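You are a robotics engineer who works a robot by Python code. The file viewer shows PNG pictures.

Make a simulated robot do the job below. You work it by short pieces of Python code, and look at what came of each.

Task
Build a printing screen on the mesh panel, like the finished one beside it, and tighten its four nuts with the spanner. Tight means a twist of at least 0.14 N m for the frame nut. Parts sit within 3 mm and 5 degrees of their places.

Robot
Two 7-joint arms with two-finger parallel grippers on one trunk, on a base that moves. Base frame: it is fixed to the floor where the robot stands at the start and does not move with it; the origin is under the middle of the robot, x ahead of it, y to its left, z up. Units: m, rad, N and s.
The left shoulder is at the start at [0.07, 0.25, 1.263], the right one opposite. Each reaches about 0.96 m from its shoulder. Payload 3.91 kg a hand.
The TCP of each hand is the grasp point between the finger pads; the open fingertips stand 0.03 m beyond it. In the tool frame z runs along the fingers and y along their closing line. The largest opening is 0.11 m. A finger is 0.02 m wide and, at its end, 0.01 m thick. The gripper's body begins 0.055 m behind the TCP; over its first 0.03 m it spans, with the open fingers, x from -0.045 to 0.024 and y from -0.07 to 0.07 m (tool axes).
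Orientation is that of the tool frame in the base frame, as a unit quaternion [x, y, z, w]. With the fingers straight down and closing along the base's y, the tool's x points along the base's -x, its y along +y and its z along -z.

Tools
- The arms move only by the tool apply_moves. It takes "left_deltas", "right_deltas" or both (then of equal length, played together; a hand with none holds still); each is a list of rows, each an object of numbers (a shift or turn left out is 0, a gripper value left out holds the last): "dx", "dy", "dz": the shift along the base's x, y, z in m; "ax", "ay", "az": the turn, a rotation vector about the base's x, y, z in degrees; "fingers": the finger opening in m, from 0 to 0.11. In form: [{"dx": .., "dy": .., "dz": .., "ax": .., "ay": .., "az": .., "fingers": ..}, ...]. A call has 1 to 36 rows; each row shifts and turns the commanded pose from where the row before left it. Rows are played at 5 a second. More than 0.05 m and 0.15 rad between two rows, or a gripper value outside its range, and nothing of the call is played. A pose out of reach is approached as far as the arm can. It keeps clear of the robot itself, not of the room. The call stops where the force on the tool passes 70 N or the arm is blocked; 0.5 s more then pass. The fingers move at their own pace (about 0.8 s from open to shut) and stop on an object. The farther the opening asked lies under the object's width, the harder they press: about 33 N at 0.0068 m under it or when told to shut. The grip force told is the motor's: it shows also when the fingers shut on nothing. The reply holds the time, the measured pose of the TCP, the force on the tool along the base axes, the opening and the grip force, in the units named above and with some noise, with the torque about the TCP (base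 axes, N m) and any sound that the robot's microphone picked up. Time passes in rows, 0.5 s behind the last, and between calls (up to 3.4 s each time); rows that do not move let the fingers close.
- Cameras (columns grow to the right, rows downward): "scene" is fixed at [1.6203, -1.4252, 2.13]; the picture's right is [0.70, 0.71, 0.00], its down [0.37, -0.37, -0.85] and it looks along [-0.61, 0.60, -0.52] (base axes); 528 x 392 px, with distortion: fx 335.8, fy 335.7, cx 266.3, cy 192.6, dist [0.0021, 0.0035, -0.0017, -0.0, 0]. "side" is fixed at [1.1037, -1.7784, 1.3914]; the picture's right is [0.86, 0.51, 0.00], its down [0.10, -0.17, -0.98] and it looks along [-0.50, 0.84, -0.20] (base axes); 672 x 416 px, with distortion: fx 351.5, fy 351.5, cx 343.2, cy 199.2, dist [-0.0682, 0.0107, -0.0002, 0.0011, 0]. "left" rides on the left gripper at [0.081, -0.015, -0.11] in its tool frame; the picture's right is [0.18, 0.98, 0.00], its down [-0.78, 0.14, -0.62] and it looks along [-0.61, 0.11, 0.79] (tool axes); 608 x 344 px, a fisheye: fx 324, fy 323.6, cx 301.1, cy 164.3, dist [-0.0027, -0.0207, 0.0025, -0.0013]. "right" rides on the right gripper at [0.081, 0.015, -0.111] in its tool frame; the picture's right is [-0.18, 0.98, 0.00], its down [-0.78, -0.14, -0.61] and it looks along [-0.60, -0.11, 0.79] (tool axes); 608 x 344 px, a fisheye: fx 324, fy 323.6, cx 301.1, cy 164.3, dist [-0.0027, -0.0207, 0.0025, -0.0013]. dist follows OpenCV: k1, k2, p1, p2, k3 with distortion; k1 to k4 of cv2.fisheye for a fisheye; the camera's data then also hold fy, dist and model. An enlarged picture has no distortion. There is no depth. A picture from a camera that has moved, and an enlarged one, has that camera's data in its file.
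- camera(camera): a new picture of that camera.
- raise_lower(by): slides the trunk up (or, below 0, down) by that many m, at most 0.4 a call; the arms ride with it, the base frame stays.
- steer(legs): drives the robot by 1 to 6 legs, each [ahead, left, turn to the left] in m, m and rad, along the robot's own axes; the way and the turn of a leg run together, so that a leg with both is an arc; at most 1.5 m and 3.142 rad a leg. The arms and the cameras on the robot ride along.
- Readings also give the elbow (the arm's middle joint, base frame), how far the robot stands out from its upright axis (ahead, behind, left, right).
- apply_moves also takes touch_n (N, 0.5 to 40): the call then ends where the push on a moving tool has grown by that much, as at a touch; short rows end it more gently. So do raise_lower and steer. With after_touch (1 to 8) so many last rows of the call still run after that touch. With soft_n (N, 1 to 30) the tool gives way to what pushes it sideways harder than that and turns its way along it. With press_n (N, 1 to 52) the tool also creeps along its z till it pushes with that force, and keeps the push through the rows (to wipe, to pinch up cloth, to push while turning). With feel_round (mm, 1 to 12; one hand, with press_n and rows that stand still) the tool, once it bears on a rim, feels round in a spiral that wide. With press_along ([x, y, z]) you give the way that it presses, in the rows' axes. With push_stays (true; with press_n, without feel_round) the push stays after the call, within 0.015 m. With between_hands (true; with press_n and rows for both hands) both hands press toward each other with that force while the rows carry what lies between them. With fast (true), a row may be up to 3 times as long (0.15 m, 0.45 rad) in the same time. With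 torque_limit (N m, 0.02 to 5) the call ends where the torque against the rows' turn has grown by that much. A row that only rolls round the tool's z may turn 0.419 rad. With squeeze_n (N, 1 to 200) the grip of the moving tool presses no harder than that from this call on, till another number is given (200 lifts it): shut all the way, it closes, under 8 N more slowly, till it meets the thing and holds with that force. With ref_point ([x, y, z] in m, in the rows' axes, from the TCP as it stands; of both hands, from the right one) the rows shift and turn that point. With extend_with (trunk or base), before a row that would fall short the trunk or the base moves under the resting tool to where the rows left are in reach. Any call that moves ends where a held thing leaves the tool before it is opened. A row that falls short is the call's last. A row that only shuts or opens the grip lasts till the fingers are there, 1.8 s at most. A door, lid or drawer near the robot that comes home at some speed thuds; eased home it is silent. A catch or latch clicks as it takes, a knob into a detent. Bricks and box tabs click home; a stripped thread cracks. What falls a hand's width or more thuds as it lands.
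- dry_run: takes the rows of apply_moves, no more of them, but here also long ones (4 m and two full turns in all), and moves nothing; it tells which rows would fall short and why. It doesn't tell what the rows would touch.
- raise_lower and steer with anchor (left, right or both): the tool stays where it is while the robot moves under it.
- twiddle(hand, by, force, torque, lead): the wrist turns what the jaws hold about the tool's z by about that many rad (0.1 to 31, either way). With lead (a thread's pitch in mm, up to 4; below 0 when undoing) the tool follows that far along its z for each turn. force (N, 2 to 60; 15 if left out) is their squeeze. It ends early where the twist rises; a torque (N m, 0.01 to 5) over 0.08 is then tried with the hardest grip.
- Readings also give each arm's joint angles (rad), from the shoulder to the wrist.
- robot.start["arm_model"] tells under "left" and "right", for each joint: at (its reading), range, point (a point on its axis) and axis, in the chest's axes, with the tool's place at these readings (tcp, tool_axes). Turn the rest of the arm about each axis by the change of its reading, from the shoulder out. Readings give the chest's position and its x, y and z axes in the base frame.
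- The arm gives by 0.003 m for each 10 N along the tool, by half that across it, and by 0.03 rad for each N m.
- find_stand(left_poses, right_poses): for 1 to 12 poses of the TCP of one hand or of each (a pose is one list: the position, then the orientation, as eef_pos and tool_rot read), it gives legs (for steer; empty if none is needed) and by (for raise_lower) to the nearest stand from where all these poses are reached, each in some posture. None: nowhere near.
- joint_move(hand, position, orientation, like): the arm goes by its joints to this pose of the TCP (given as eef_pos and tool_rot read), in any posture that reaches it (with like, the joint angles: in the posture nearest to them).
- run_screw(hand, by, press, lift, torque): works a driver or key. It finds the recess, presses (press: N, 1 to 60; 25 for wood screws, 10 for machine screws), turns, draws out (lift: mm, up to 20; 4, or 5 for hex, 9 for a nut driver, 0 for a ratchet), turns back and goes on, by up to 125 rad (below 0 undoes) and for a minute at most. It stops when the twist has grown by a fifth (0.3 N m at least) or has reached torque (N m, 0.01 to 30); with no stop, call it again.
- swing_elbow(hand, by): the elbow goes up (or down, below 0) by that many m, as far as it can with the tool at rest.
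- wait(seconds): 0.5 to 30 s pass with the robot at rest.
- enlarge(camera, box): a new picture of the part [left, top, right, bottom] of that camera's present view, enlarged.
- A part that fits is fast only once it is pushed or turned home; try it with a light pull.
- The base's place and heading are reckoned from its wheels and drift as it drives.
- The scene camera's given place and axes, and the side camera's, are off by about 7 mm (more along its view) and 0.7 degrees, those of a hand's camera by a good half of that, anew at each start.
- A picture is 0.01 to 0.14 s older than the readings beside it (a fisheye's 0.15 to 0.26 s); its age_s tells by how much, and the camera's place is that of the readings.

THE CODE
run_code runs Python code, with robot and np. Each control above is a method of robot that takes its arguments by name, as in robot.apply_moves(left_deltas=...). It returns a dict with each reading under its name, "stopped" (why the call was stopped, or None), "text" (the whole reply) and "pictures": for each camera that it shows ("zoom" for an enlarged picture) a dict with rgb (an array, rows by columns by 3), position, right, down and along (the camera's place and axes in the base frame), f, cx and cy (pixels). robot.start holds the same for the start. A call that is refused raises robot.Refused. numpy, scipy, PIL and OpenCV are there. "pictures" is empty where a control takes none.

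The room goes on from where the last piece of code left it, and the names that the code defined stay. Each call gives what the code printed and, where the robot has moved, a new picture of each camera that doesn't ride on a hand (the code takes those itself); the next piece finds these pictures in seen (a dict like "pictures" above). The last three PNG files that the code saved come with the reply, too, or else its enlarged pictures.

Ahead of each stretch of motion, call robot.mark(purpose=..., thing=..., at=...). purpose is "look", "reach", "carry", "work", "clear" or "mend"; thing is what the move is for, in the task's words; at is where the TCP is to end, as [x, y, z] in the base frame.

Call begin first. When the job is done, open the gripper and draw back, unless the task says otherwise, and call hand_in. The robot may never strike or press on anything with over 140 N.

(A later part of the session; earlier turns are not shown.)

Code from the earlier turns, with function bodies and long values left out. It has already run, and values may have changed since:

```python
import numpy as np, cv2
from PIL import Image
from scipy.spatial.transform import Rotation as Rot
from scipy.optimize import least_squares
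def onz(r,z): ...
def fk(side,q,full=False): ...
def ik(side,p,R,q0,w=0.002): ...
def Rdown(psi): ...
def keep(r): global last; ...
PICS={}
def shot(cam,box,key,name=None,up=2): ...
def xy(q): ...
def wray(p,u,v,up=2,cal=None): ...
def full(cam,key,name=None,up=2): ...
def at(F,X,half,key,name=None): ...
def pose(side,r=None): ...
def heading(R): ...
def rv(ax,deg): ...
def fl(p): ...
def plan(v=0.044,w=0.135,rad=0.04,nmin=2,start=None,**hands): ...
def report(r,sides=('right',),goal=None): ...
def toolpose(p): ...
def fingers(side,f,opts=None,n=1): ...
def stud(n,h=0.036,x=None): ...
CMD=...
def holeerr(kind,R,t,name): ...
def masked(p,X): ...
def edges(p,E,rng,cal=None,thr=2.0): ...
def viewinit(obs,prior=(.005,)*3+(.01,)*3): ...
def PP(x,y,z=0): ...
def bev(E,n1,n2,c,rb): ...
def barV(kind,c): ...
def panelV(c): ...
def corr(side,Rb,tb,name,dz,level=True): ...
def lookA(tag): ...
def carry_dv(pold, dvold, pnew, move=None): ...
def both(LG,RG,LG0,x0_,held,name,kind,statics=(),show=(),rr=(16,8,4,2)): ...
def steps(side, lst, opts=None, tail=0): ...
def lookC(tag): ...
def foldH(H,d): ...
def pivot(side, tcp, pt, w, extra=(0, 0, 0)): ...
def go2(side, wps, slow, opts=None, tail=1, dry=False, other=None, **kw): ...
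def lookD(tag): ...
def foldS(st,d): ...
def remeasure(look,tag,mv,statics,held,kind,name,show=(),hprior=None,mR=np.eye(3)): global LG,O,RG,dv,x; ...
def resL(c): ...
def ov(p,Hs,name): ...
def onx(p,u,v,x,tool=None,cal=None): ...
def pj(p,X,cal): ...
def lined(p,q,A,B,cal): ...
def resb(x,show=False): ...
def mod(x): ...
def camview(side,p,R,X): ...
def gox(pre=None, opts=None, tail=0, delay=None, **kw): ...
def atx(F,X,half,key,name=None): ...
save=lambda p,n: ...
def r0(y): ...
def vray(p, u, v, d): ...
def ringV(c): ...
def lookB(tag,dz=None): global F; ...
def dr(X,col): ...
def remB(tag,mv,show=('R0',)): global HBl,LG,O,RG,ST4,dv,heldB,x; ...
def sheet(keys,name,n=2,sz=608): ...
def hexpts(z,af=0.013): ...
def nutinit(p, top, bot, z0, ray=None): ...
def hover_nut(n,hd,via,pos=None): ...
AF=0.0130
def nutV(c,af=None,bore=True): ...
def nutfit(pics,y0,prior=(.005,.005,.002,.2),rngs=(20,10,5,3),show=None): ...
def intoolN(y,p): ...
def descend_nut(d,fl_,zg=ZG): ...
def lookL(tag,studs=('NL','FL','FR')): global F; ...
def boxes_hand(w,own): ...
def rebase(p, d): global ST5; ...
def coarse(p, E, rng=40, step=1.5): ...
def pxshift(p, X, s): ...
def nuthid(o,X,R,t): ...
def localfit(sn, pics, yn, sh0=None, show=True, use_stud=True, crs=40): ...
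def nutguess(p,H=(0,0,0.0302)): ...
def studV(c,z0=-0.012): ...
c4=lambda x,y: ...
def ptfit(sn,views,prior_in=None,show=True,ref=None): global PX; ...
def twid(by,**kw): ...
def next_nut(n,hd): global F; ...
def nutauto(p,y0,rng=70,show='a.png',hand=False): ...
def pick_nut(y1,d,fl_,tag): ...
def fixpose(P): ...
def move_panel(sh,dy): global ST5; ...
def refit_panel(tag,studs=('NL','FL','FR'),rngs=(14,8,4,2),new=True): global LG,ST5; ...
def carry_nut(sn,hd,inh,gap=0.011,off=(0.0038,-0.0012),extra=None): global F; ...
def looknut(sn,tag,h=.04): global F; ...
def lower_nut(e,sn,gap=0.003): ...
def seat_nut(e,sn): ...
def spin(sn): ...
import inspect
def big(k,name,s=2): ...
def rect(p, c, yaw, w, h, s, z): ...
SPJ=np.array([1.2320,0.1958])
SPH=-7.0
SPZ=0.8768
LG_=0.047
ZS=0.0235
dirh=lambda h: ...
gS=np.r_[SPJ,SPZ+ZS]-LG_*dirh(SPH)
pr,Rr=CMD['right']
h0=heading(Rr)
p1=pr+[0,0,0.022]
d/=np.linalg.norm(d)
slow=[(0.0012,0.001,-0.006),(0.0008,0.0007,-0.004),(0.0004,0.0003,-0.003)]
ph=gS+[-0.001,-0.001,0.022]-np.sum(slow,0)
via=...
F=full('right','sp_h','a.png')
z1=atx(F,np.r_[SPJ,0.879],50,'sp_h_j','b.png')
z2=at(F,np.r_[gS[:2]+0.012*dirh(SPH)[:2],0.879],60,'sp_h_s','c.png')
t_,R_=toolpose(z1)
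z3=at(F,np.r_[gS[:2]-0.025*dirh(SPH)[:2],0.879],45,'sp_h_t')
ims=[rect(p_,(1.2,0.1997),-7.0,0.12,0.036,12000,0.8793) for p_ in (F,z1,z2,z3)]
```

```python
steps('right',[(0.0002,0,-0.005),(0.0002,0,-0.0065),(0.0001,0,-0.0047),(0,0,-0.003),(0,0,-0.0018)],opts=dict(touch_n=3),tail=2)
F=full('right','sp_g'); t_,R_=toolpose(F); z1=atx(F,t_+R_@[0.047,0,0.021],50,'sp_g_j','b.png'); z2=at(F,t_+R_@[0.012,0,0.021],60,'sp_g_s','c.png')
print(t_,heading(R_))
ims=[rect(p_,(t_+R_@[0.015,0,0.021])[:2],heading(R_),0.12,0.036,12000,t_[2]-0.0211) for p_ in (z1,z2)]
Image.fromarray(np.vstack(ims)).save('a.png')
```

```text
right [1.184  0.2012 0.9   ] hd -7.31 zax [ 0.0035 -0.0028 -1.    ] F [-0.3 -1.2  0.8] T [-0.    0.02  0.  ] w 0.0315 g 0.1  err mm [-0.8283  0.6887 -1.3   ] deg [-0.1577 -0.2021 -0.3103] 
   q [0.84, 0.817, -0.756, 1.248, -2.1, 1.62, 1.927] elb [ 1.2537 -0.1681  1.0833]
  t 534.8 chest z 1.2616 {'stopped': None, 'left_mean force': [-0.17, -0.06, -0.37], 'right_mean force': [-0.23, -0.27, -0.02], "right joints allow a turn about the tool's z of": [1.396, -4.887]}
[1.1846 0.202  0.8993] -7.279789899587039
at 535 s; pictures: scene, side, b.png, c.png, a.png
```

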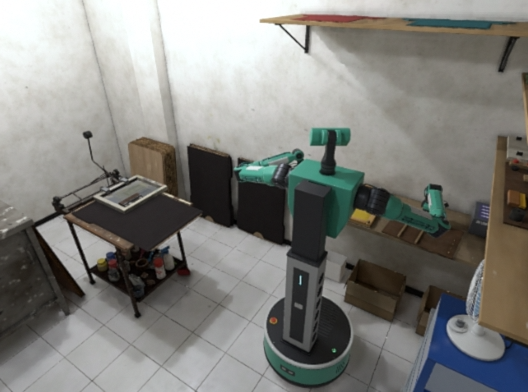

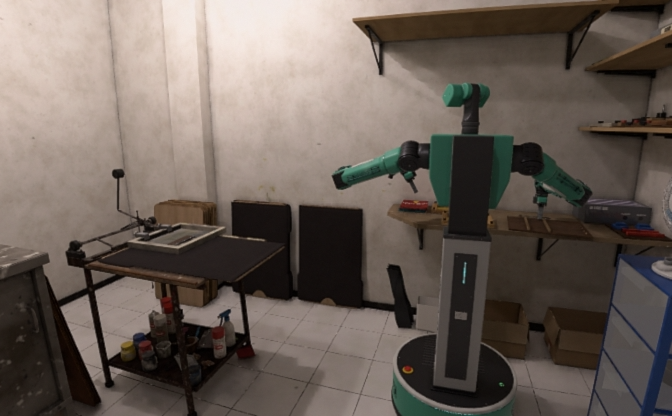

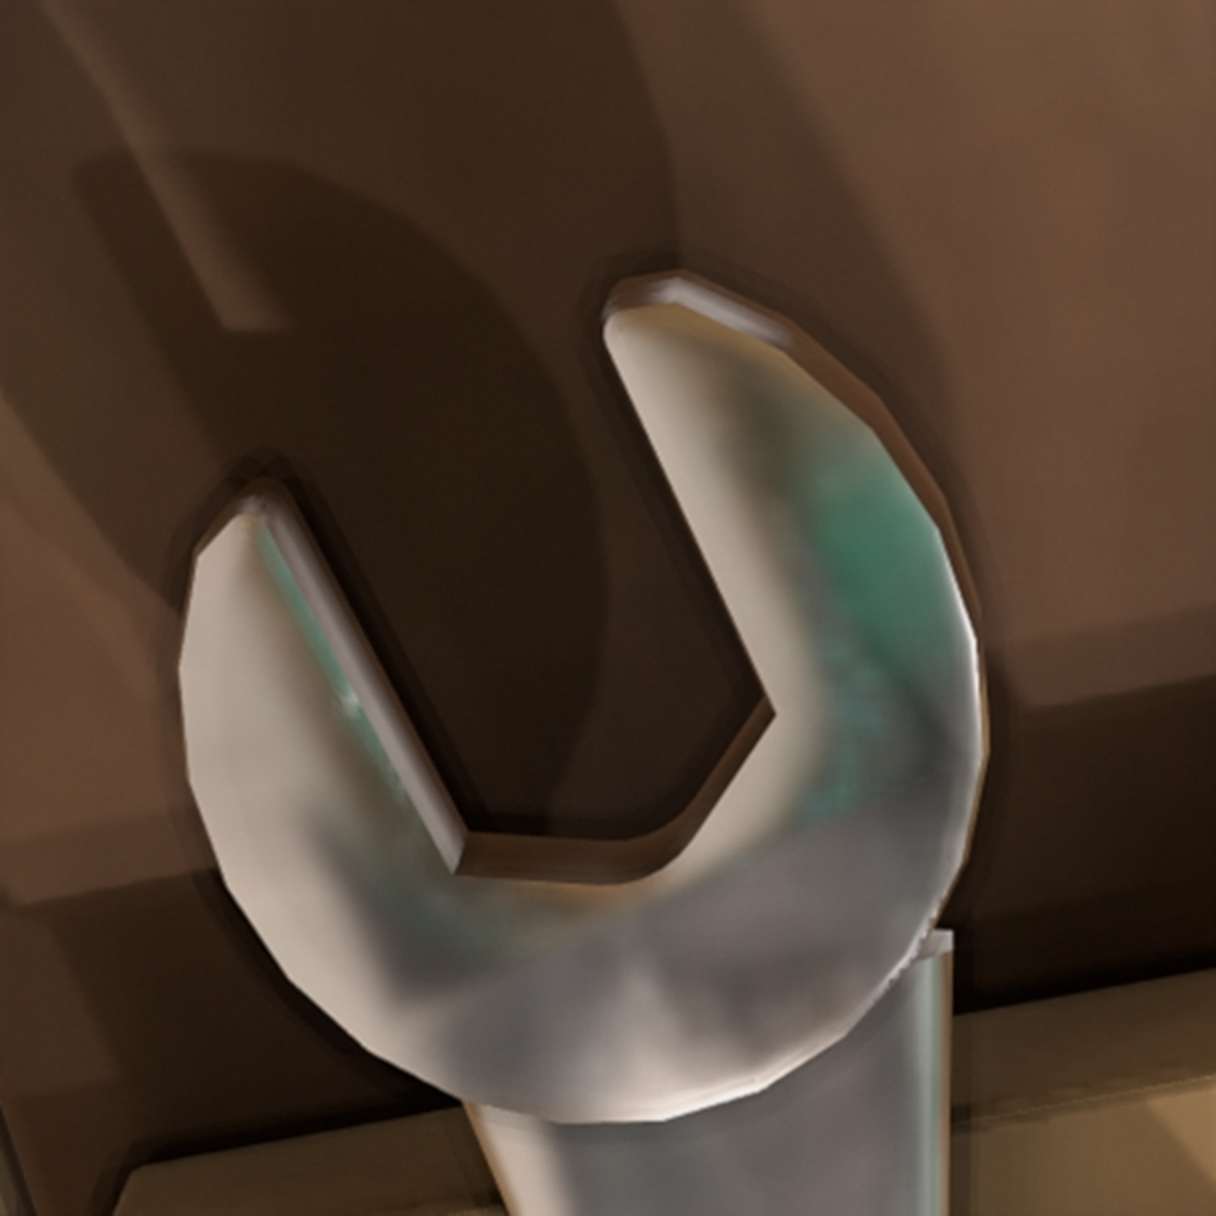

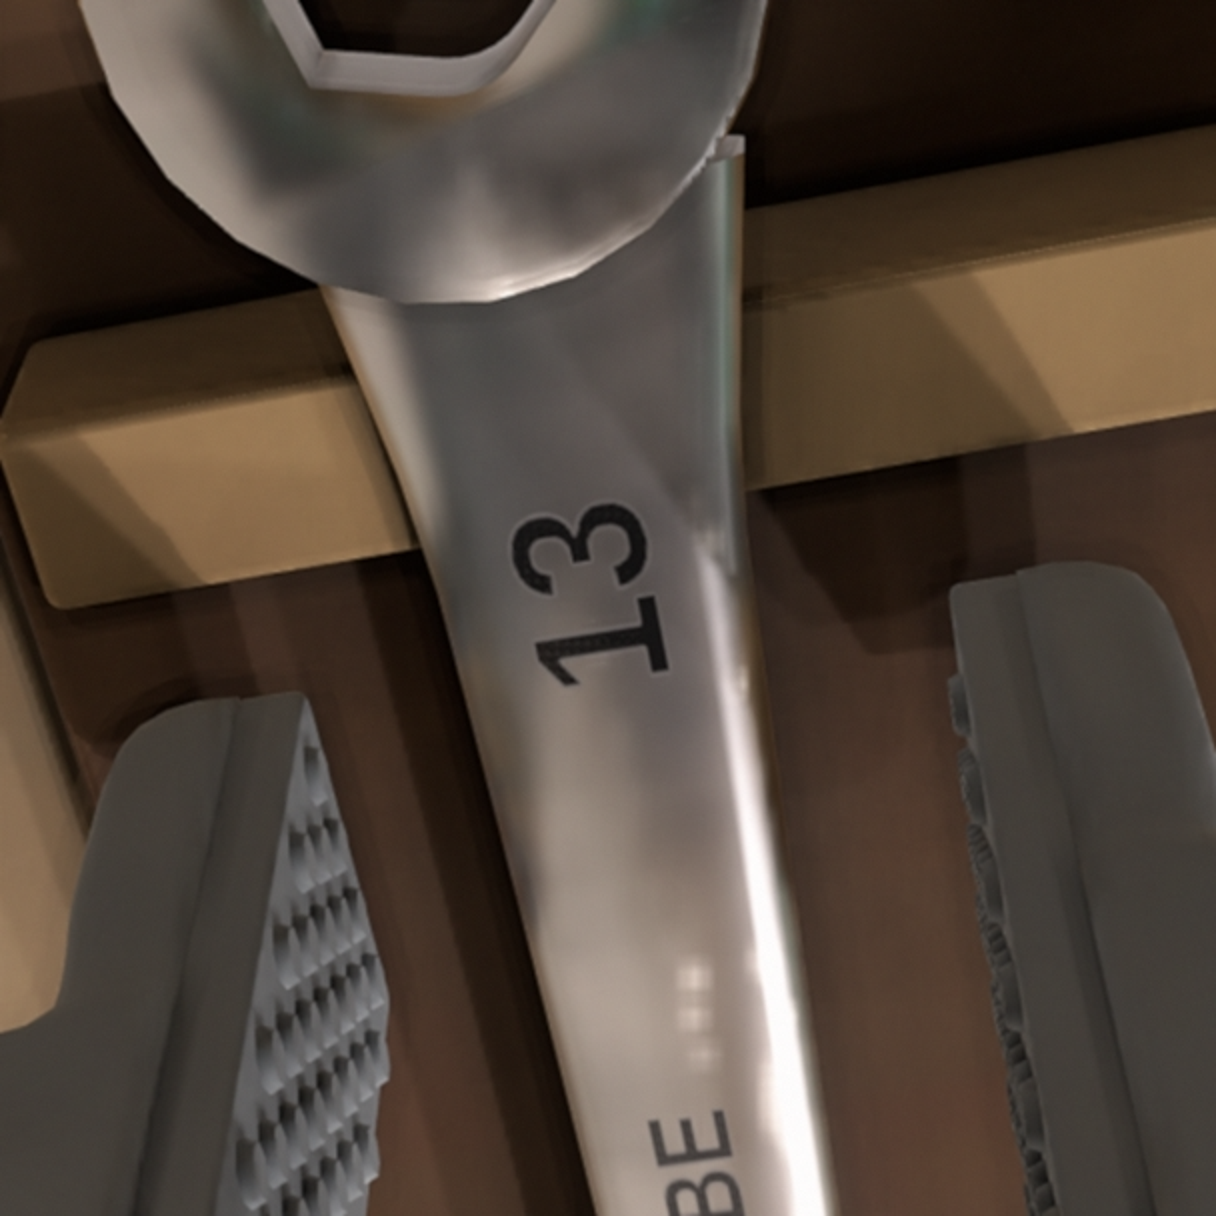

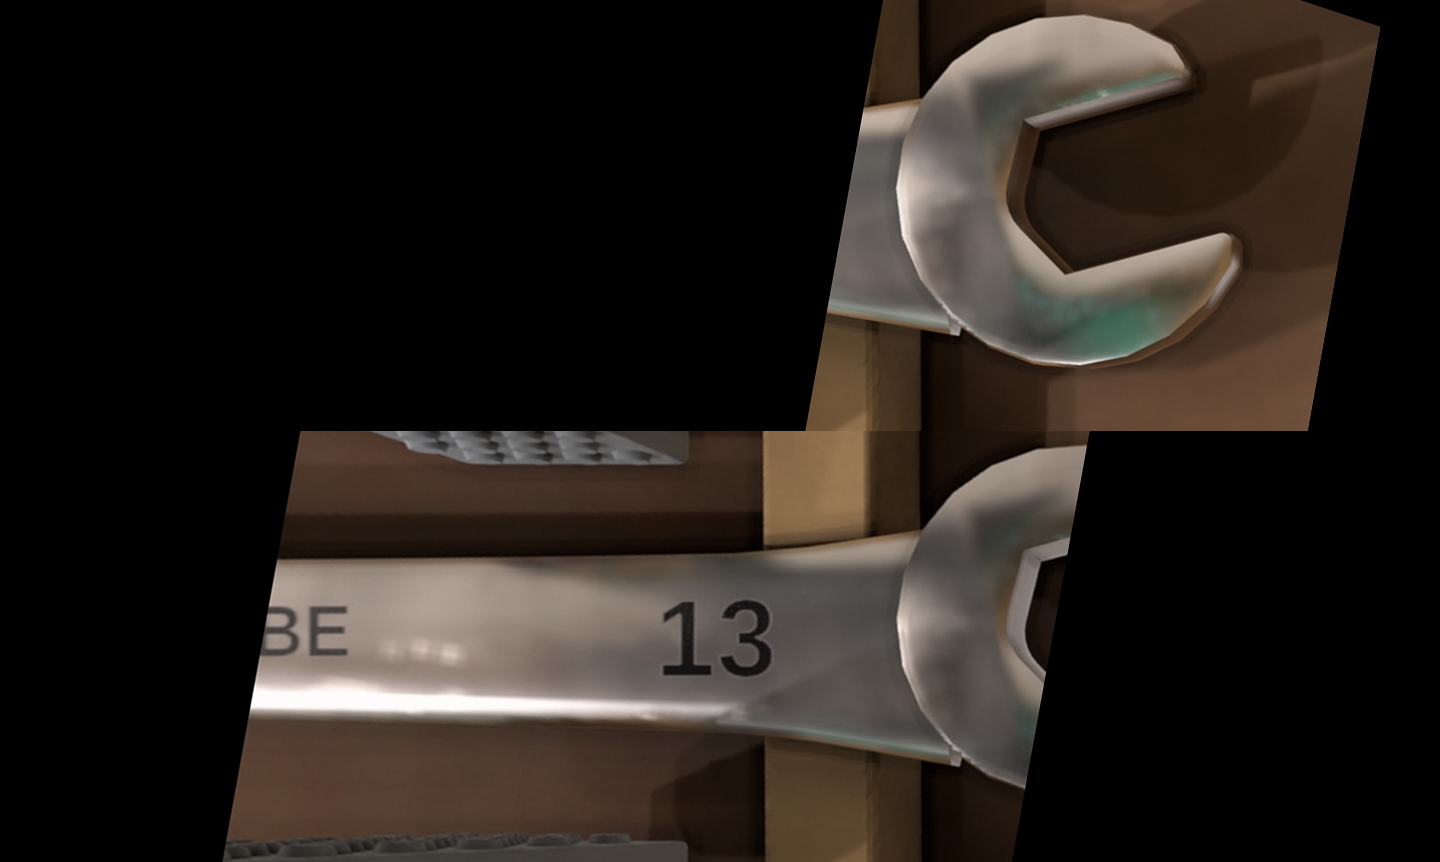

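```python
fingers('right',0.0,n=3)
GRIP0=(pose('right'),CMD['right'])
F=full('right','sp_k'); t_,R_=toolpose(F); z1=atx(F,t_+R_@[0.047,0,0.021],50,'sp_k_j','b.png'); z2=at(F,t_+R_@[0.012,0,0.021],60,'sp_k_s','c.png')
print(t_,heading(R_))
ims=[rect(p_,(t_+R_@[0.015,0,0.021])[:2],heading(R_),0.12,0.036,12000,t_[2]-0.0206) for p_ in (z1,z2)]
Image.fromarray(np.vstack(ims)).save('a.png')
r=robot.camera(camera='left'); print([k for k in r if k!='pictures'])
```

```text
right [1.1843 0.2011 0.9005] hd -7.31 zax [ 0.0031 -0.0047 -1.    ] F [-1.3 -1.  -0.3] T [0.01 0.02 0.04] w 0.0136 g 33.3  
   q [0.84, 0.817, -0.756, 1.248, -2.098, 1.621, 1.925] elb [ 1.2537 -0.1681  1.0833]
  t 535.8 chest z 1.2616 {'stopped': None, 'left_mean force': [0.24, -0.31, 0.0], 'right_mean force': [-0.3, 0.32, 0.06], "right joints allow a turn about the tool's z of": [1.396, -4.887]}
[1.185  0.202  0.8998] -7.261794672690936
['stopped', 'text', 'taken']
at 536 s; pictures: scene, side, b.png, c.png, a.png
```

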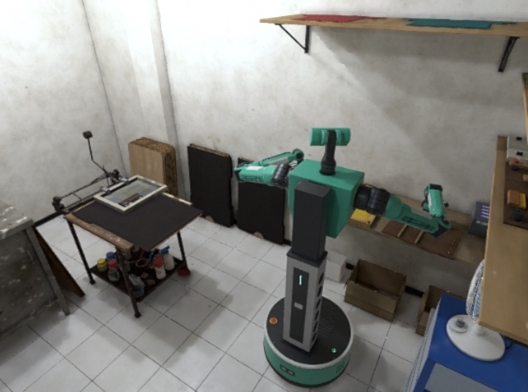

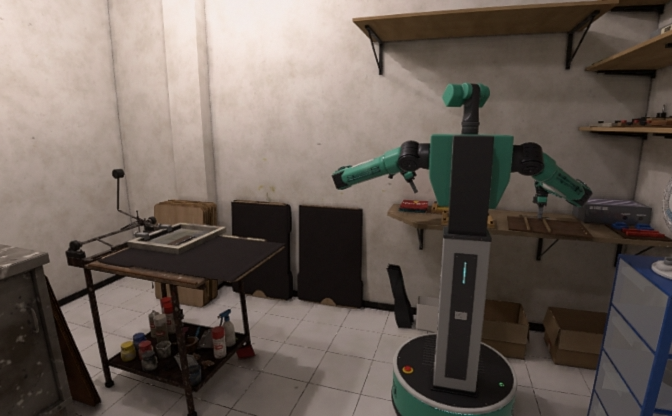

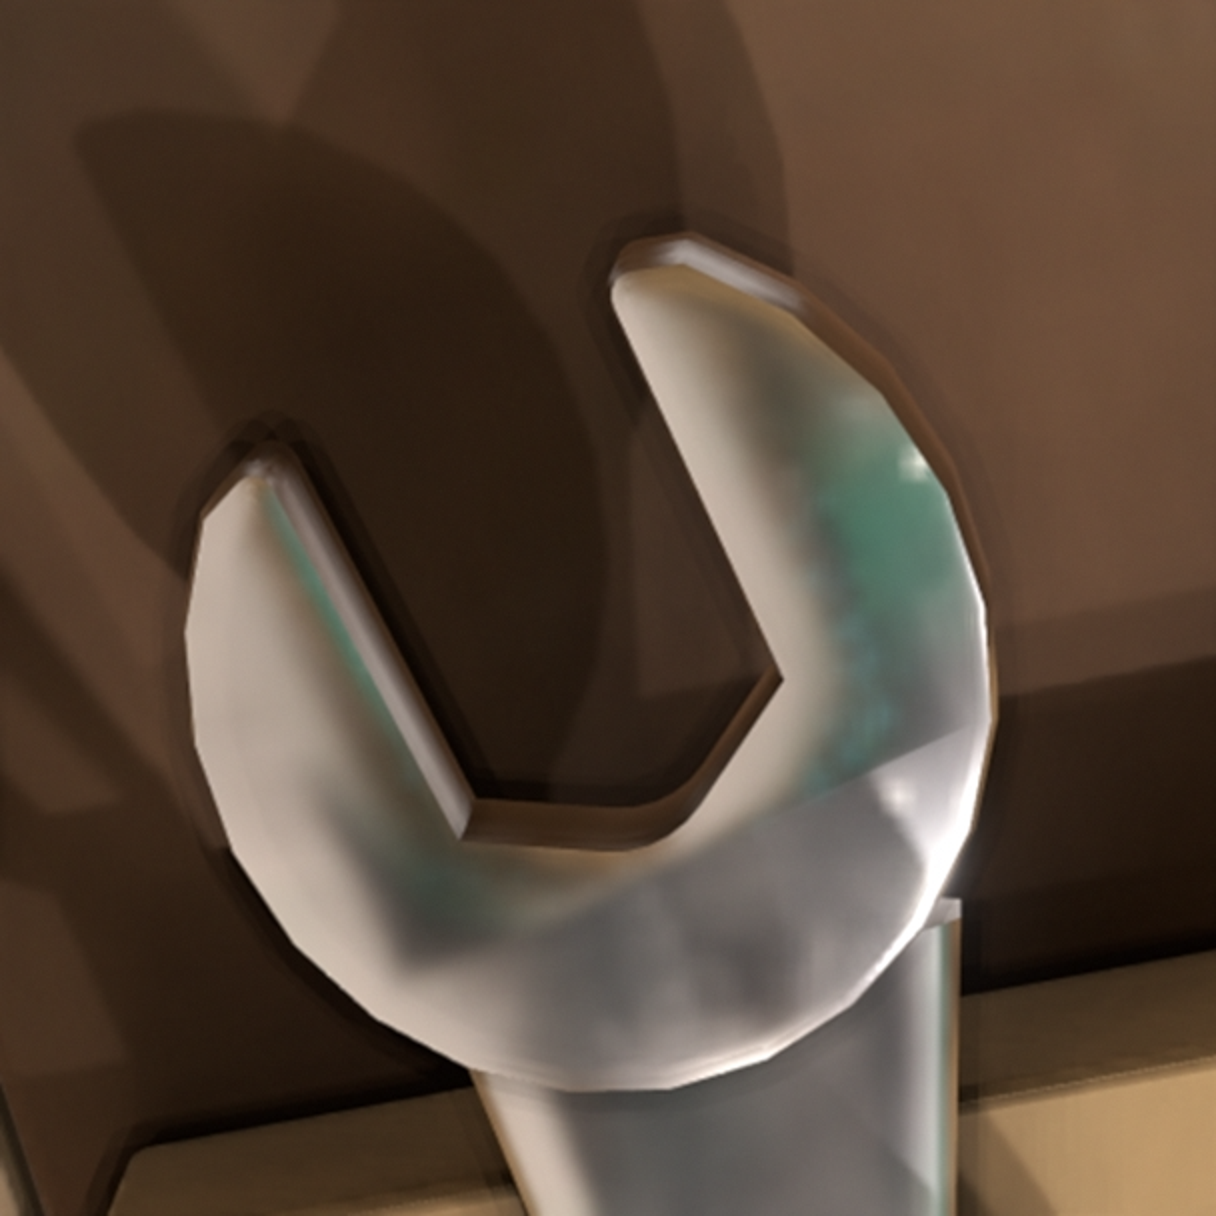

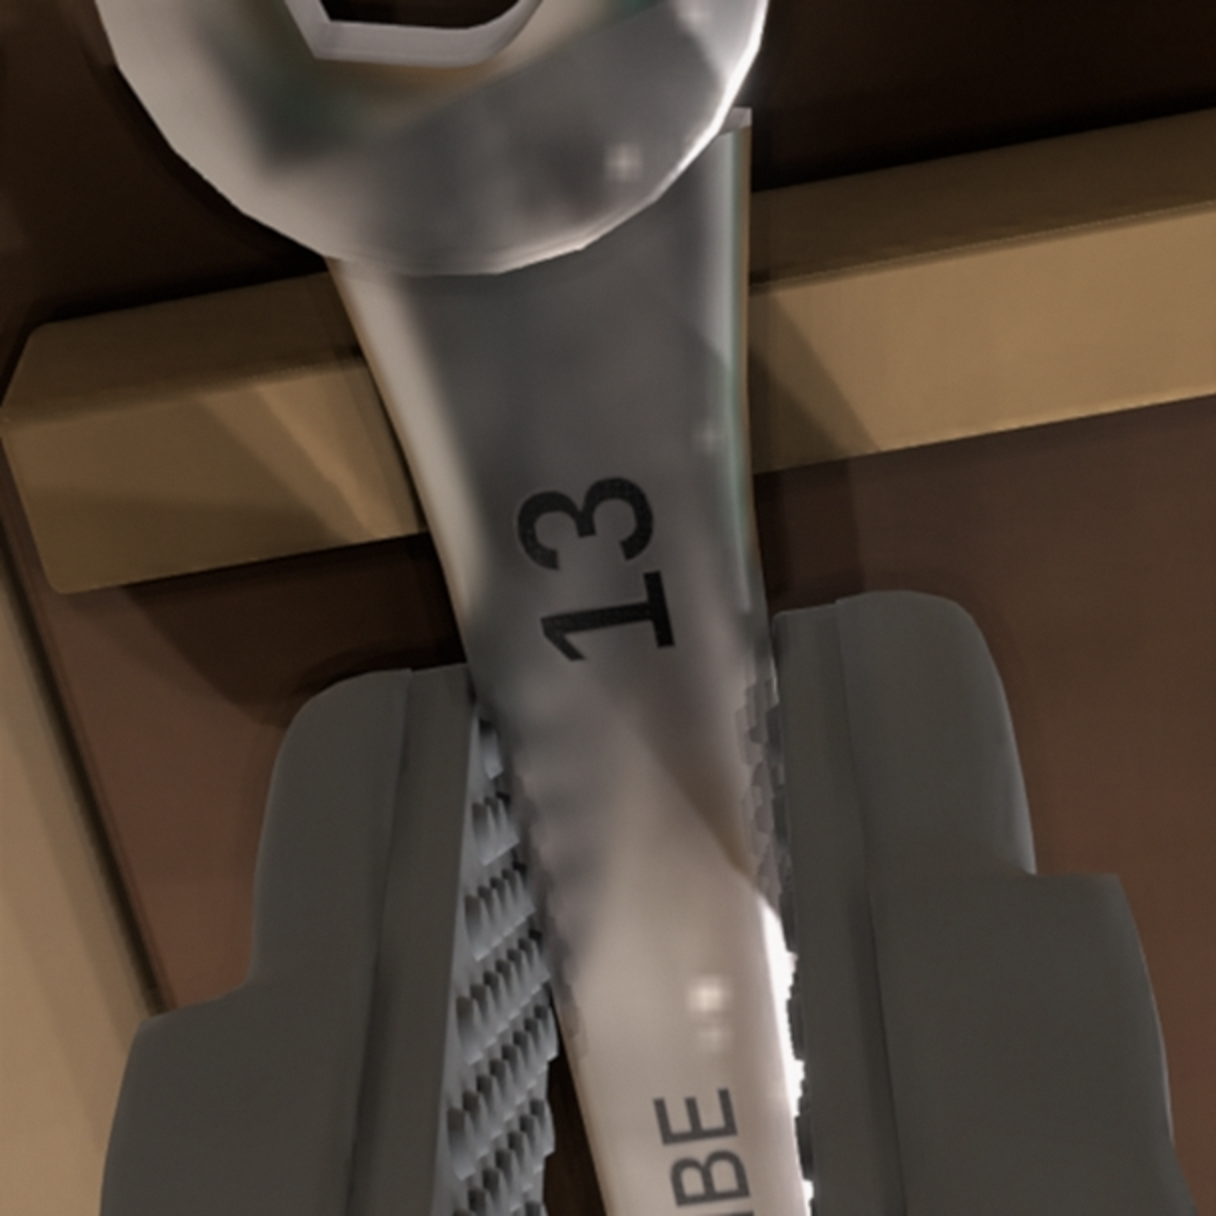

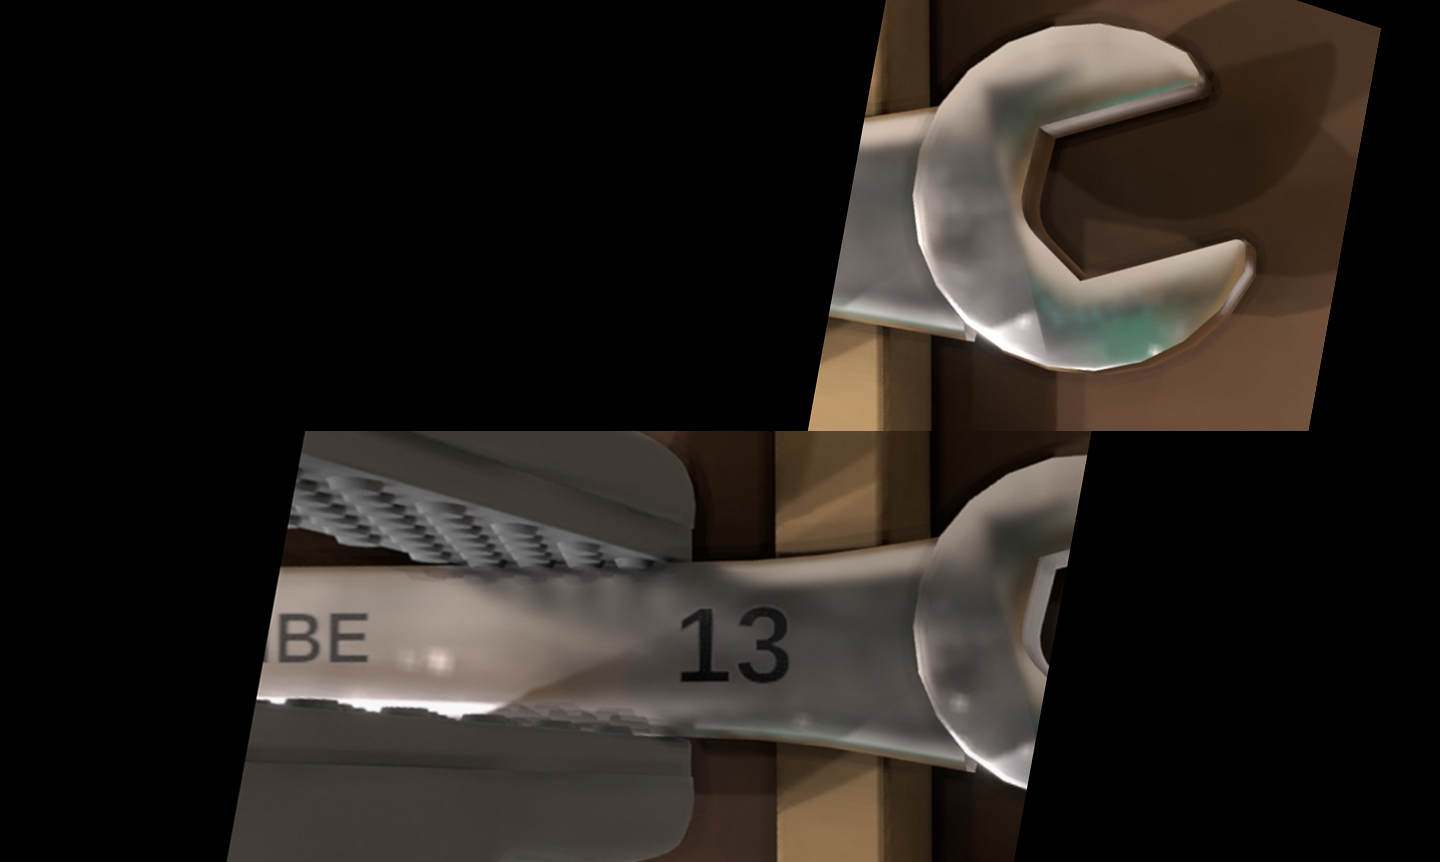

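```python
def intoolplane(p,q,zt):
    t,R=toolpose(p); o,d=wray(p,*q); o=R.T@(o-t); d=R.T@d; return o+d*(zt-o[2])/d[2]
def jawin(p,A,B,a,b,zt=0.0204):
    A_,B_,a_,b_=[intoolplane(p,q,zt) for q in (A,B,a,b)]
    ax=(a_-A_)/np.linalg.norm(a_-A_)+(b_-B_)/np.linalg.norm(b_-B_); ax/=np.linalg.norm(ax); nn=np.array([ax[1],-ax[0],0])
    J=(A_+B_)/2+ax*0.00375; print('width',(A_-B_)@nn*1e3,(a_-b_)@nn*1e3,'len',(a_-A_)@ax*1e3,(b_-B_)@ax*1e3,'J',J*1e3,'angle',-np.degrees(np.arctan2(ax[1],ax[0])))
    return J,-np.degrees(np.arctan2(ax[1],ax[0]))
JT,JA=jawin(z1,(461,839),(783,680),(266,478),(611,298))
def jawTCP(Jxy,axis,ztop): 
    R=Rdown(axis-JA); return np.r_[Jxy[:2],ztop]-R@JT,R
def jrows(p,R,axis,lst):
    # steps (ahead, left, up, turn deg) of the jaw's middle, along the nut's axis -> steps of the TCP
    out=[]
    for f_,l_,z_,w_ in lst:
        s,p=pivot('right',p,p+R@JT,(0,0,w_),extra=f_*dirh(axis)+l_*dirh(axis+90)+[0,0,z_]); R=rv('z',w_)@R if False else Rot.from_rotvec([0,0,np.radians(w_)]).as_matrix()@R; out.append(s)
    return out,p,R
def torow(s):
    d=xy(np.array(s[:3])); w=xy(np.array(s[3],float)); return dict(dx=float(d[0]),dy=float(d[1]),dz=float(d[2]),ax=float(w[0]),ay=float(w[1]),az=float(w[2]))
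ZJ=0.8875
SLOWJ=[(0.005,0.0012,-0.005,-1.5),(0.0035,0.0008,-0.003,-1.0),(0.002,0.0005,-0.0015,-0.5)]
def prepose(n,axis,back=0.025,right=0.0025,alpha=6.0):
    S=np.sum(SLOWJ,0); J=np.r_[n[:2],0]-(back+S[0])*dirh(axis)-(right+S[1])*dirh(axis+90)
    return jawTCP(J,axis+alpha-S[3],ZJ-S[2])
def Rtilt(hd,t):
    R=Rdown(hd); return R@Rot.from_rotvec([0,-np.radians(t),0]).as_matrix()
RL1=Rtilt(186,42); print(RL1)
tipL=np.array([0.008,0,0.028])
cL1=np.r_[stud('FL')[:2]+[0,-0.045],0.8766]; pL1=cL1-RL1@tipL; print(pL1,'cam',pL1+RL1@[0.081,-0.015,-0.11])
axis=190.2; pp,Rp=prepose(stud('FR'),axis); print(pp,heading(Rp))
pr,Rr=CMD['right']; pre=[{'dz':0.002},{'dz':0.005},{'dz':0.009}]; p1=pr+[0,0,0.016]; h0=heading(Rr); h1=heading(Rp)%360
wps=[(p1+[-0.025,-0.003,0.04],Rdown(h0+(h1-h0)*0.1)),(np.r_[((p1+pp)/2)[:2],0.965],Rdown(h0+(h1-h0)*0.55)),(pp+[0.03,0.004,0.028],Rdown(h1-(h1-h0)*0.04)),(pp,Rp)]
st=dict(CMD); st['right']=(p1,Rr)
rows,goal=plan(start=st,right=wps,left=[(pL1+[-0.02,-0.01,0.05],RL1),(pL1+[0,0,0.008],RL1)])
sl,pe,Re=jrows(pp,Rp,axis,SLOWJ)
rw=pre+rows['right_deltas']+[torow(s) for s in sl]+[{}]; lw=[{}]*3+rows['left_deltas']; lw+=[{}]*(len(rw)-len(lw)); print(len(rw))
print(robot.dry_run(right_deltas=rw,left_deltas=lw)['text'])
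```

```text
width 13.156250868505387 13.416539074695754 len 13.641940951898512 13.540007959983871 J [47.0196 -1.9218 20.4   ] angle 15.255030552429652
[[-0.7391 -0.1045  0.6655]
 [-0.0777  0.9945  0.0699]
 [-0.6691  0.     -0.7431]]
[0.6286 0.1193 0.9028] cam [0.4971 0.0904 0.9303]
[0.9721 0.1798 0.9174] -176.05503055242968
35
every row is in reach
at 536 s; pictures: scene, side
```

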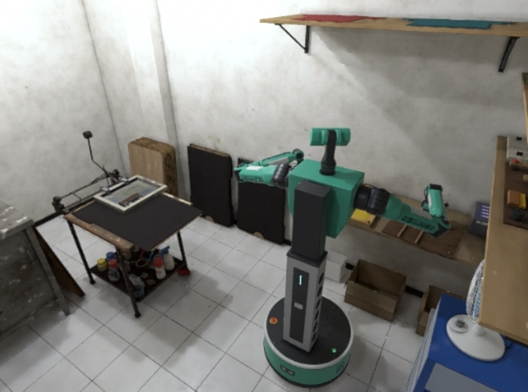

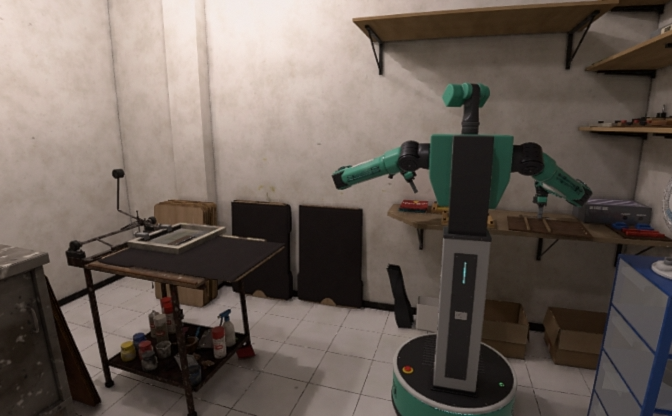

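```python
robot.mark(purpose='carry',thing='spanner, to the far right nut',at=fl(pe))
def play(rw=None,lw=None,goalR=None,goalL=None,opts=None):
    kw={}; n=max(len(x) for x in (rw,lw) if x)
    if rw: kw['right_deltas']=rw+[{}]*(n-len(rw))
    if lw: kw['left_deltas']=lw+[{}]*(n-len(lw))
    r=keep(robot.apply_moves(**kw,**(opts or {}))); g={s:x for s,x in (('right',goalR),('left',goalL)) if x is not None}
    for s,x in g.items(): CMD[s]=tuple(x[:2]) if r['stopped'] is None and np.linalg.norm(pose(s)[0]-x[0])<0.006 else pose(s)
    report(r,tuple(g),g); return r
play(rw,lw,(pe,Re),goal['left'])
full('left','t0_l','a.png'); F=full('right','t0_r','b.png')
```

```text
right [0.9627 0.1735 0.9064] hd -179.12 zax [-0.0042 -0.0015 -1.    ] F [ 0.2  0.5 -1. ] T [ 0.02  0.02 -0.01] w 0.0136 g 33.1  err mm [ 0.2936  0.5237 -1.5   ] deg [-0.084   0.2422 -0.0632] 
   q [1.038, 0.689, -1.19, 1.531, -1.972, 1.573, -0.81] elb [ 1.2078 -0.1082  1.1033]
left [0.6288 0.1205 0.9097] hd -174.13 zax [ 0.6498  0.0721 -0.7567] F [-0.5 -0.1  0.3] T [-0.01  0.02  0.01] w 0.0 g 25.4  err mm [ 0.1793  1.15   -1.0611] deg [0.1079 1.1889 0.0691] 
   q [0.679, 0.579, -0.846, 1.693, 1.337, -1.201, -0.756] elb [ 0.261  -0.1726  1.0024]
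  t 543.8 chest z 1.2615 {'stopped': None, "left joints allow a turn about the tool's z of": [2.269, -4.189], "right joints allow a turn about the tool's z of": [4.189, -2.269]}
at 544 s; pictures: scene, side, a.png, b.png
```

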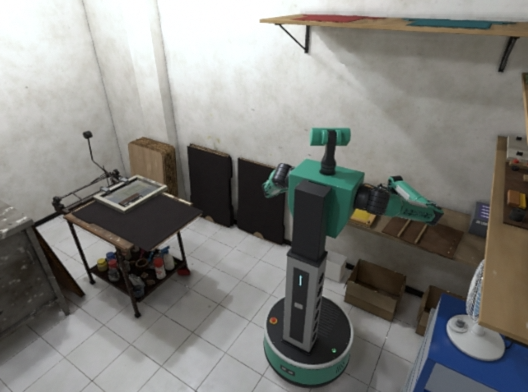

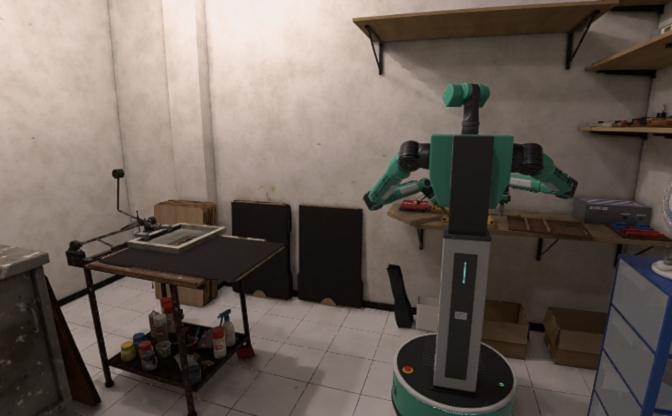

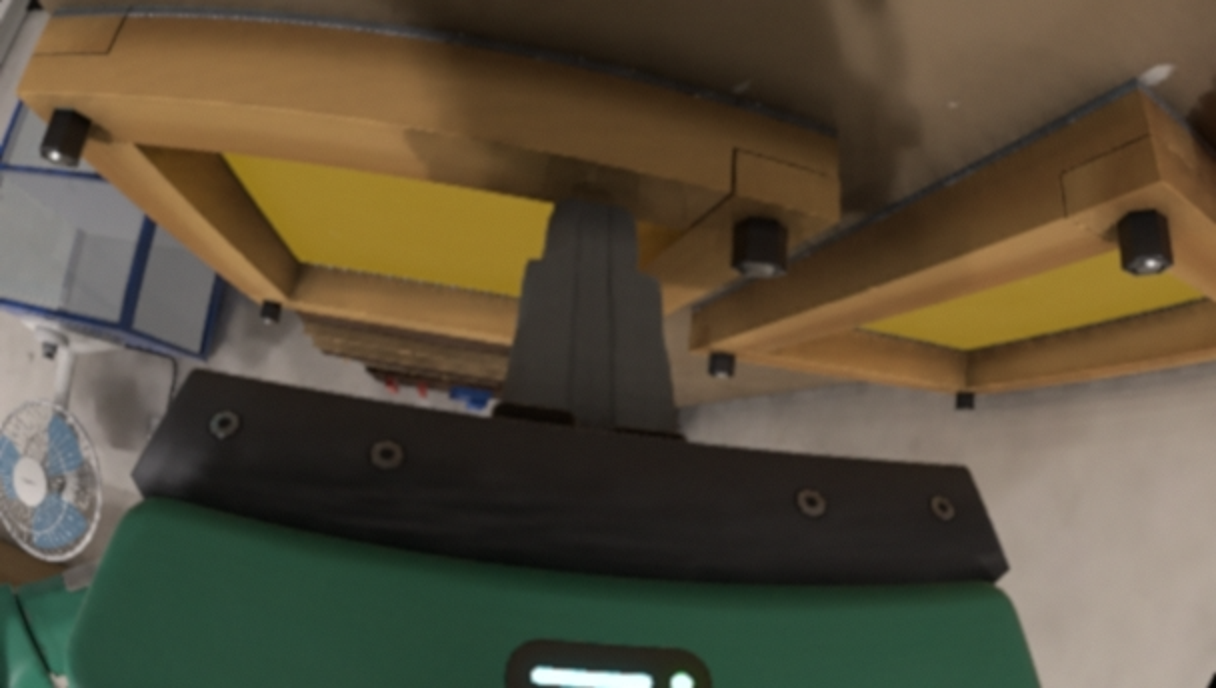

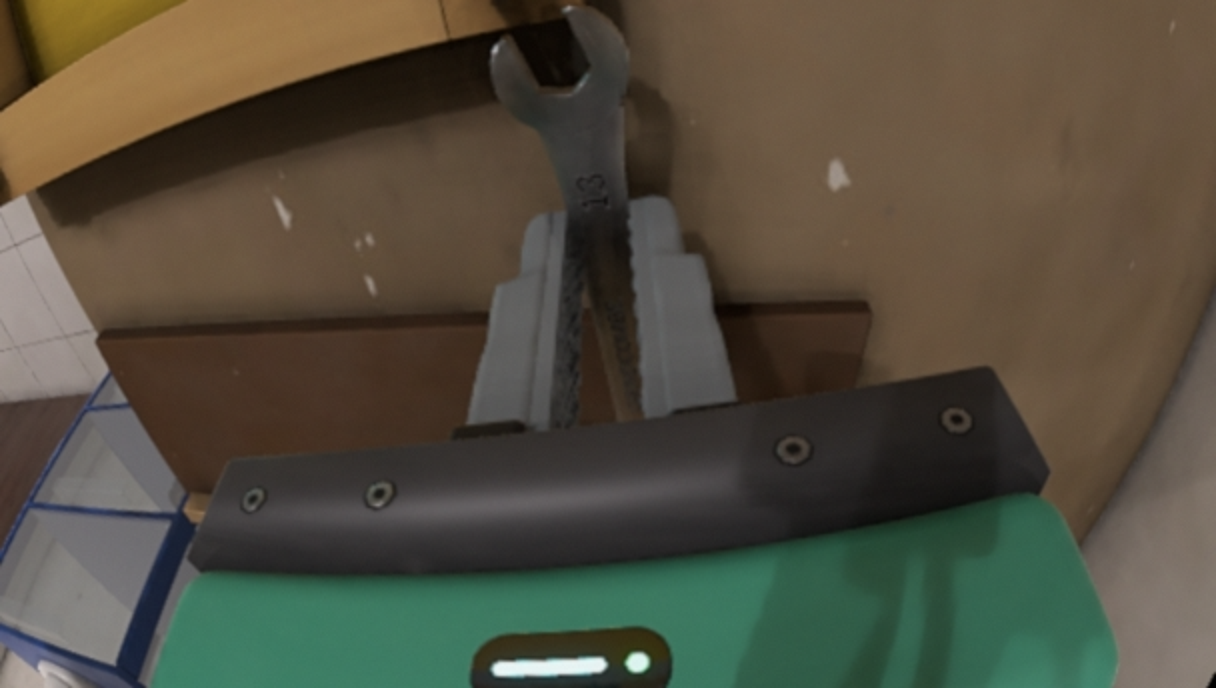

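```python
robot.mark(purpose='work',thing='printing screen, held down',at=fl(pL1))
r=keep(robot.apply_moves(left_deltas=[{'dz':-0.002},{'dz':-0.001}]+[{}]*6,press_n=18,press_along=[0,0,-1],push_stays=True)); CMD['left']=pose('left'); report(r,('left','right')); print(r['text'][-600:])
def lookjaw(tag,half=62):
    global F
    z=shot('right',[272-half,0,272+half,12],tag,'b.png'); return z
zj=lookjaw('FRj0')
```

```text
left [0.627  0.1208 0.9064] hd -173.9 zax [ 0.6606  0.0674 -0.7477] F [-1.8 -3.4 16.5] T [-0.07 -0.15 -0.01] w 0.0 g 25.5  
   q [0.672, 0.578, -0.841, 1.676, 1.353, -1.192, -0.777] elb [ 0.2636 -0.1746  1.0018]
right [0.9626 0.1736 0.9081] hd -179.12 zax [-0.004   0.0005 -1.    ] F [-0.1  0.3 -1. ] T [0.   0.05 0.01] w 0.0136 g 33.0  
   q [1.04, 0.686, -1.19, 1.525, -1.972, 1.571, -0.813] elb [ 1.2081 -0.1063  1.1045]
  t 545.5 chest z 1.2616 {'stopped': None, 'left_mean force': [-0.79, -3.86, 18.95], 'left_still pressing with': 18, 'right_mean force': [0.06, 0.05, -0.96], "left joints allow a turn about the tool's z of": [2.094, -4.189]}
 -0.002]
right_contact_force: [-0.2, 0.3, -1.0]
right_mean force: [0.06, 0.05, -0.96]
right_torque: [-0.01, 0.05, 0.01]
right_width: 0.0136
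right_grip_force: 33.0
right_joint angles: [1.04, 0.686, -1.19, 1.525, -1.972, 1.571, -0.813]
right_elbow: [1.1914, 0.2267, 1.1045]
left joints allow a turn about the tool's z of: [2.094, -4.189]
trunk travel left (down, up): [-0.697, 0.243]
robot x, y, heading: [0.8222, -0.246, 1.856]
stands out: [0.69, 0.29, 0.543, 0.574]
chest position: [0.8218, -0.2473, 1.2616]
chest axes: [[-0.2837, 0.9589, -0.0021], [-0.9589, -0.2837, 0.0002], [-0.0004, 0.0021, 1.0]]
at 546 s; pictures: scene, side, b.png
```

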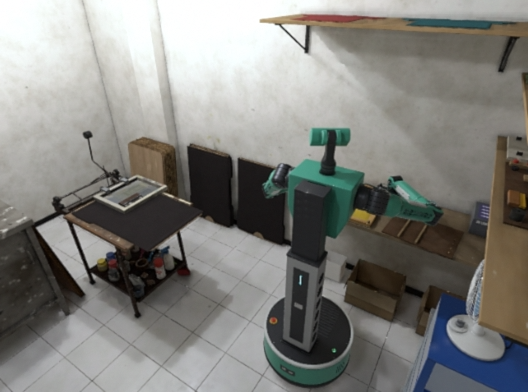

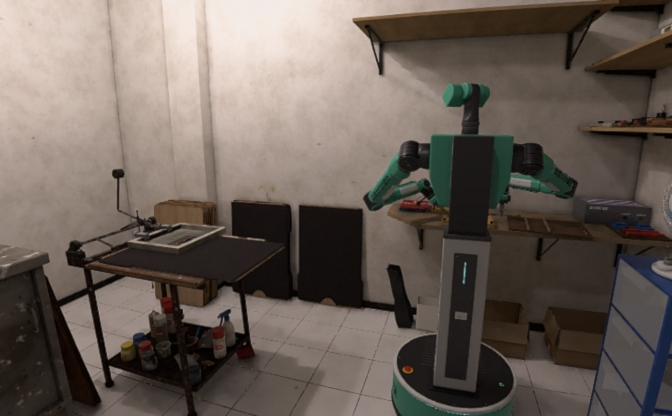

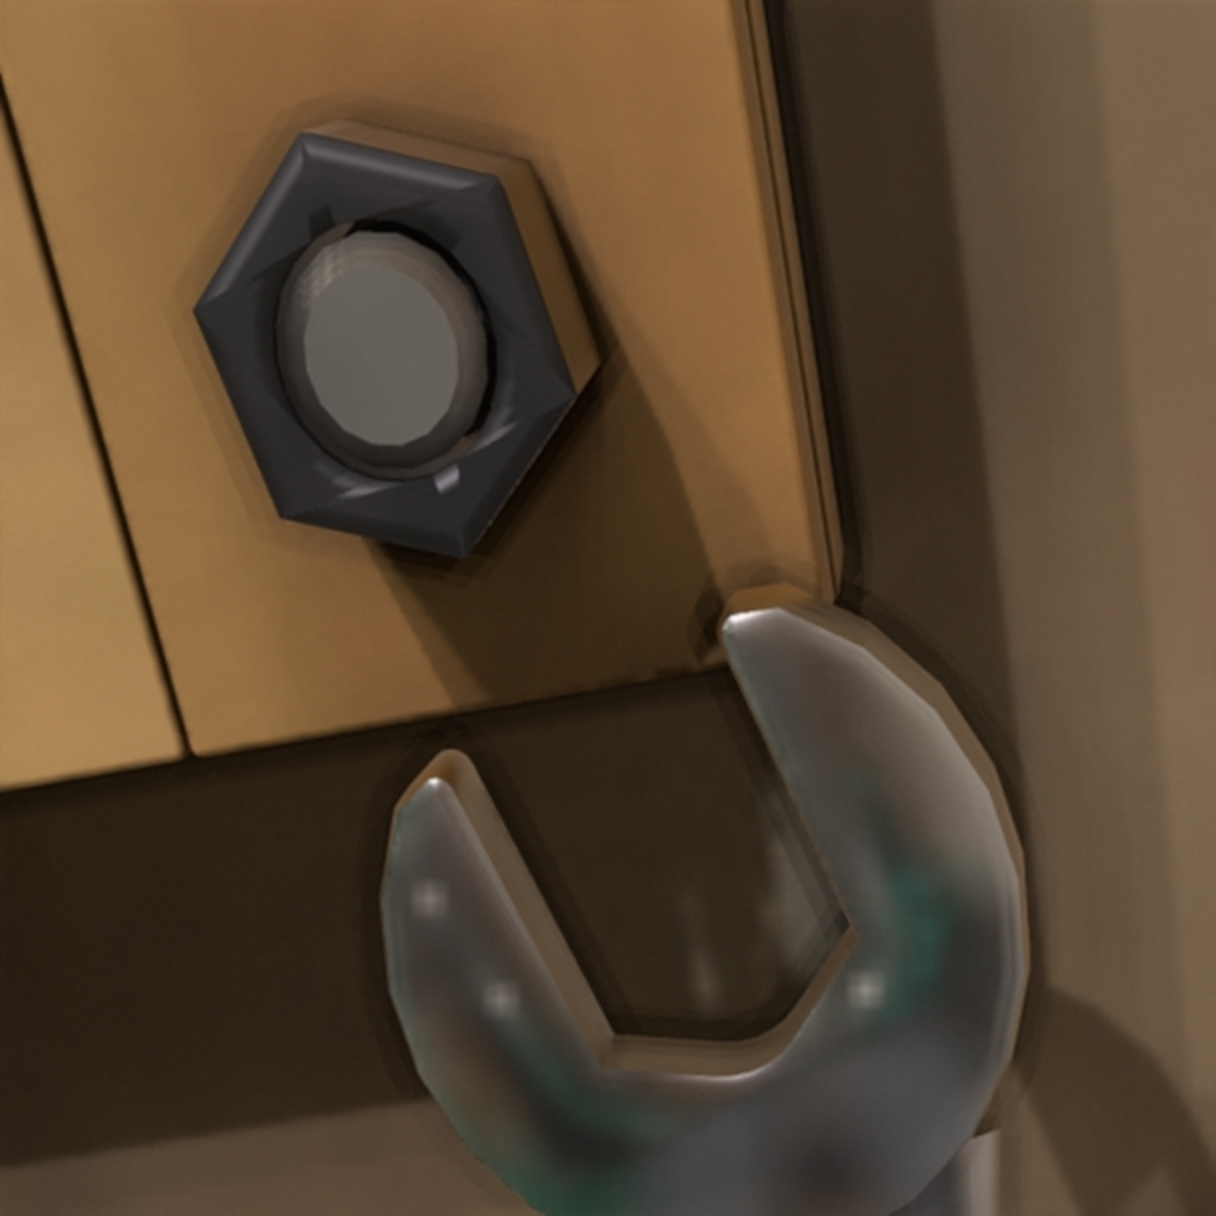

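```python
def hexfit(p,Q,znut=None):
    # nut's top in the tool frame, from corners going clockwise in the picture
    t,R=toolpose(p); Q=np.array(Q,float); rc=AF/np.sqrt(3); n=len(Q)
    P0=np.array([intoolplane(p,q,0.019) for q in Q]); 
    def res(x,z=None):
        a=x[3]+np.arange(n)*np.pi/3; P=np.c_[x[0]+rc*np.cos(a),x[1]+rc*np.sin(a),np.full(n,x[2] if z is None else z)]
        return (pj(p,P@R.T+t,None)-Q).ravel()
    c=P0.mean(0); a0=np.arctan2(P0[0,1]-c[1],P0[0,0]-c[0])
    s=least_squares(res,[c[0],c[1],0.019,a0],x_scale=[1e-3,1e-3,1e-3,.1]); x=s.x
    print('free fit: tool mm',(x[:3]*1e3).round(2),'rms px',np.sqrt(np.mean(s.fun**2)).round(1),' FK says z',round((pose('right')[0][2]-0.8886)*1e3,1))
    if znut is not None: x=least_squares(res,x,args=(znut,),x_scale=[1e-3,1e-3,1e-3,.1]).x; x[2]=znut
    # jaw in the nut's frame
    ang=-np.degrees(x[3]); k=np.round((JA-ang)/60); ang+=60*k; e=np.array([np.cos(np.radians(ang)),-np.sin(np.radians(ang))]); l=np.array([e[1],-e[0]])
    d=JT[:2]-x[:2]; ja=np.array([np.cos(np.radians(JA)),-np.sin(np.radians(JA))]); T=d+0.0098*ja
    out=dict(J=np.array([d@e,d@l]),T=np.array([T@e,T@l]),alpha=JA-ang,axis=heading(CMD['right'][1])%360+ang,dz=x[2]-JT[2])
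    print({k:(np.round(v*1e3,2) if k in('J','T','dz') else round(v,2)) for k,v in out.items()}); return out
jawin(zj,(598,1068),(857,932),(447,786),(722,634))
m=hexfit(zj,[(301,133),(496,177),(576,397),(466,556),(282,517),(194,311)])
y,d,fl_=nutauto(zj,np.r_[stud('FR')[:2],0.8766,np.radians(40.2)],rng=70,show='a.png')
```

```text
width 13.439250016989856 13.594766094246209 len 13.361932969723386 13.243178701599074 J [47.2091 -2.1221 20.4   ] angle 15.175207160129347
free fit: tool mm [70.67 -8.81 18.28] rms px 1.0  FK says z 19.5
{'J': array([-24.43,  -3.11]), 'T': array([-14.69,  -2.04]), 'alpha': np.float64(6.26), 'axis': np.float64(189.94), 'dz': np.float64(-2.12)}
fit [0.8923 0.1634 0.8787 0.6931] n [92] med 0.124
nut bottom in tool mm [70.73 -8.59 28.91]  work offset [-70.69  -9.6  -28.69] flats off deg 8.9
at 546 s; pictures: a.png
```

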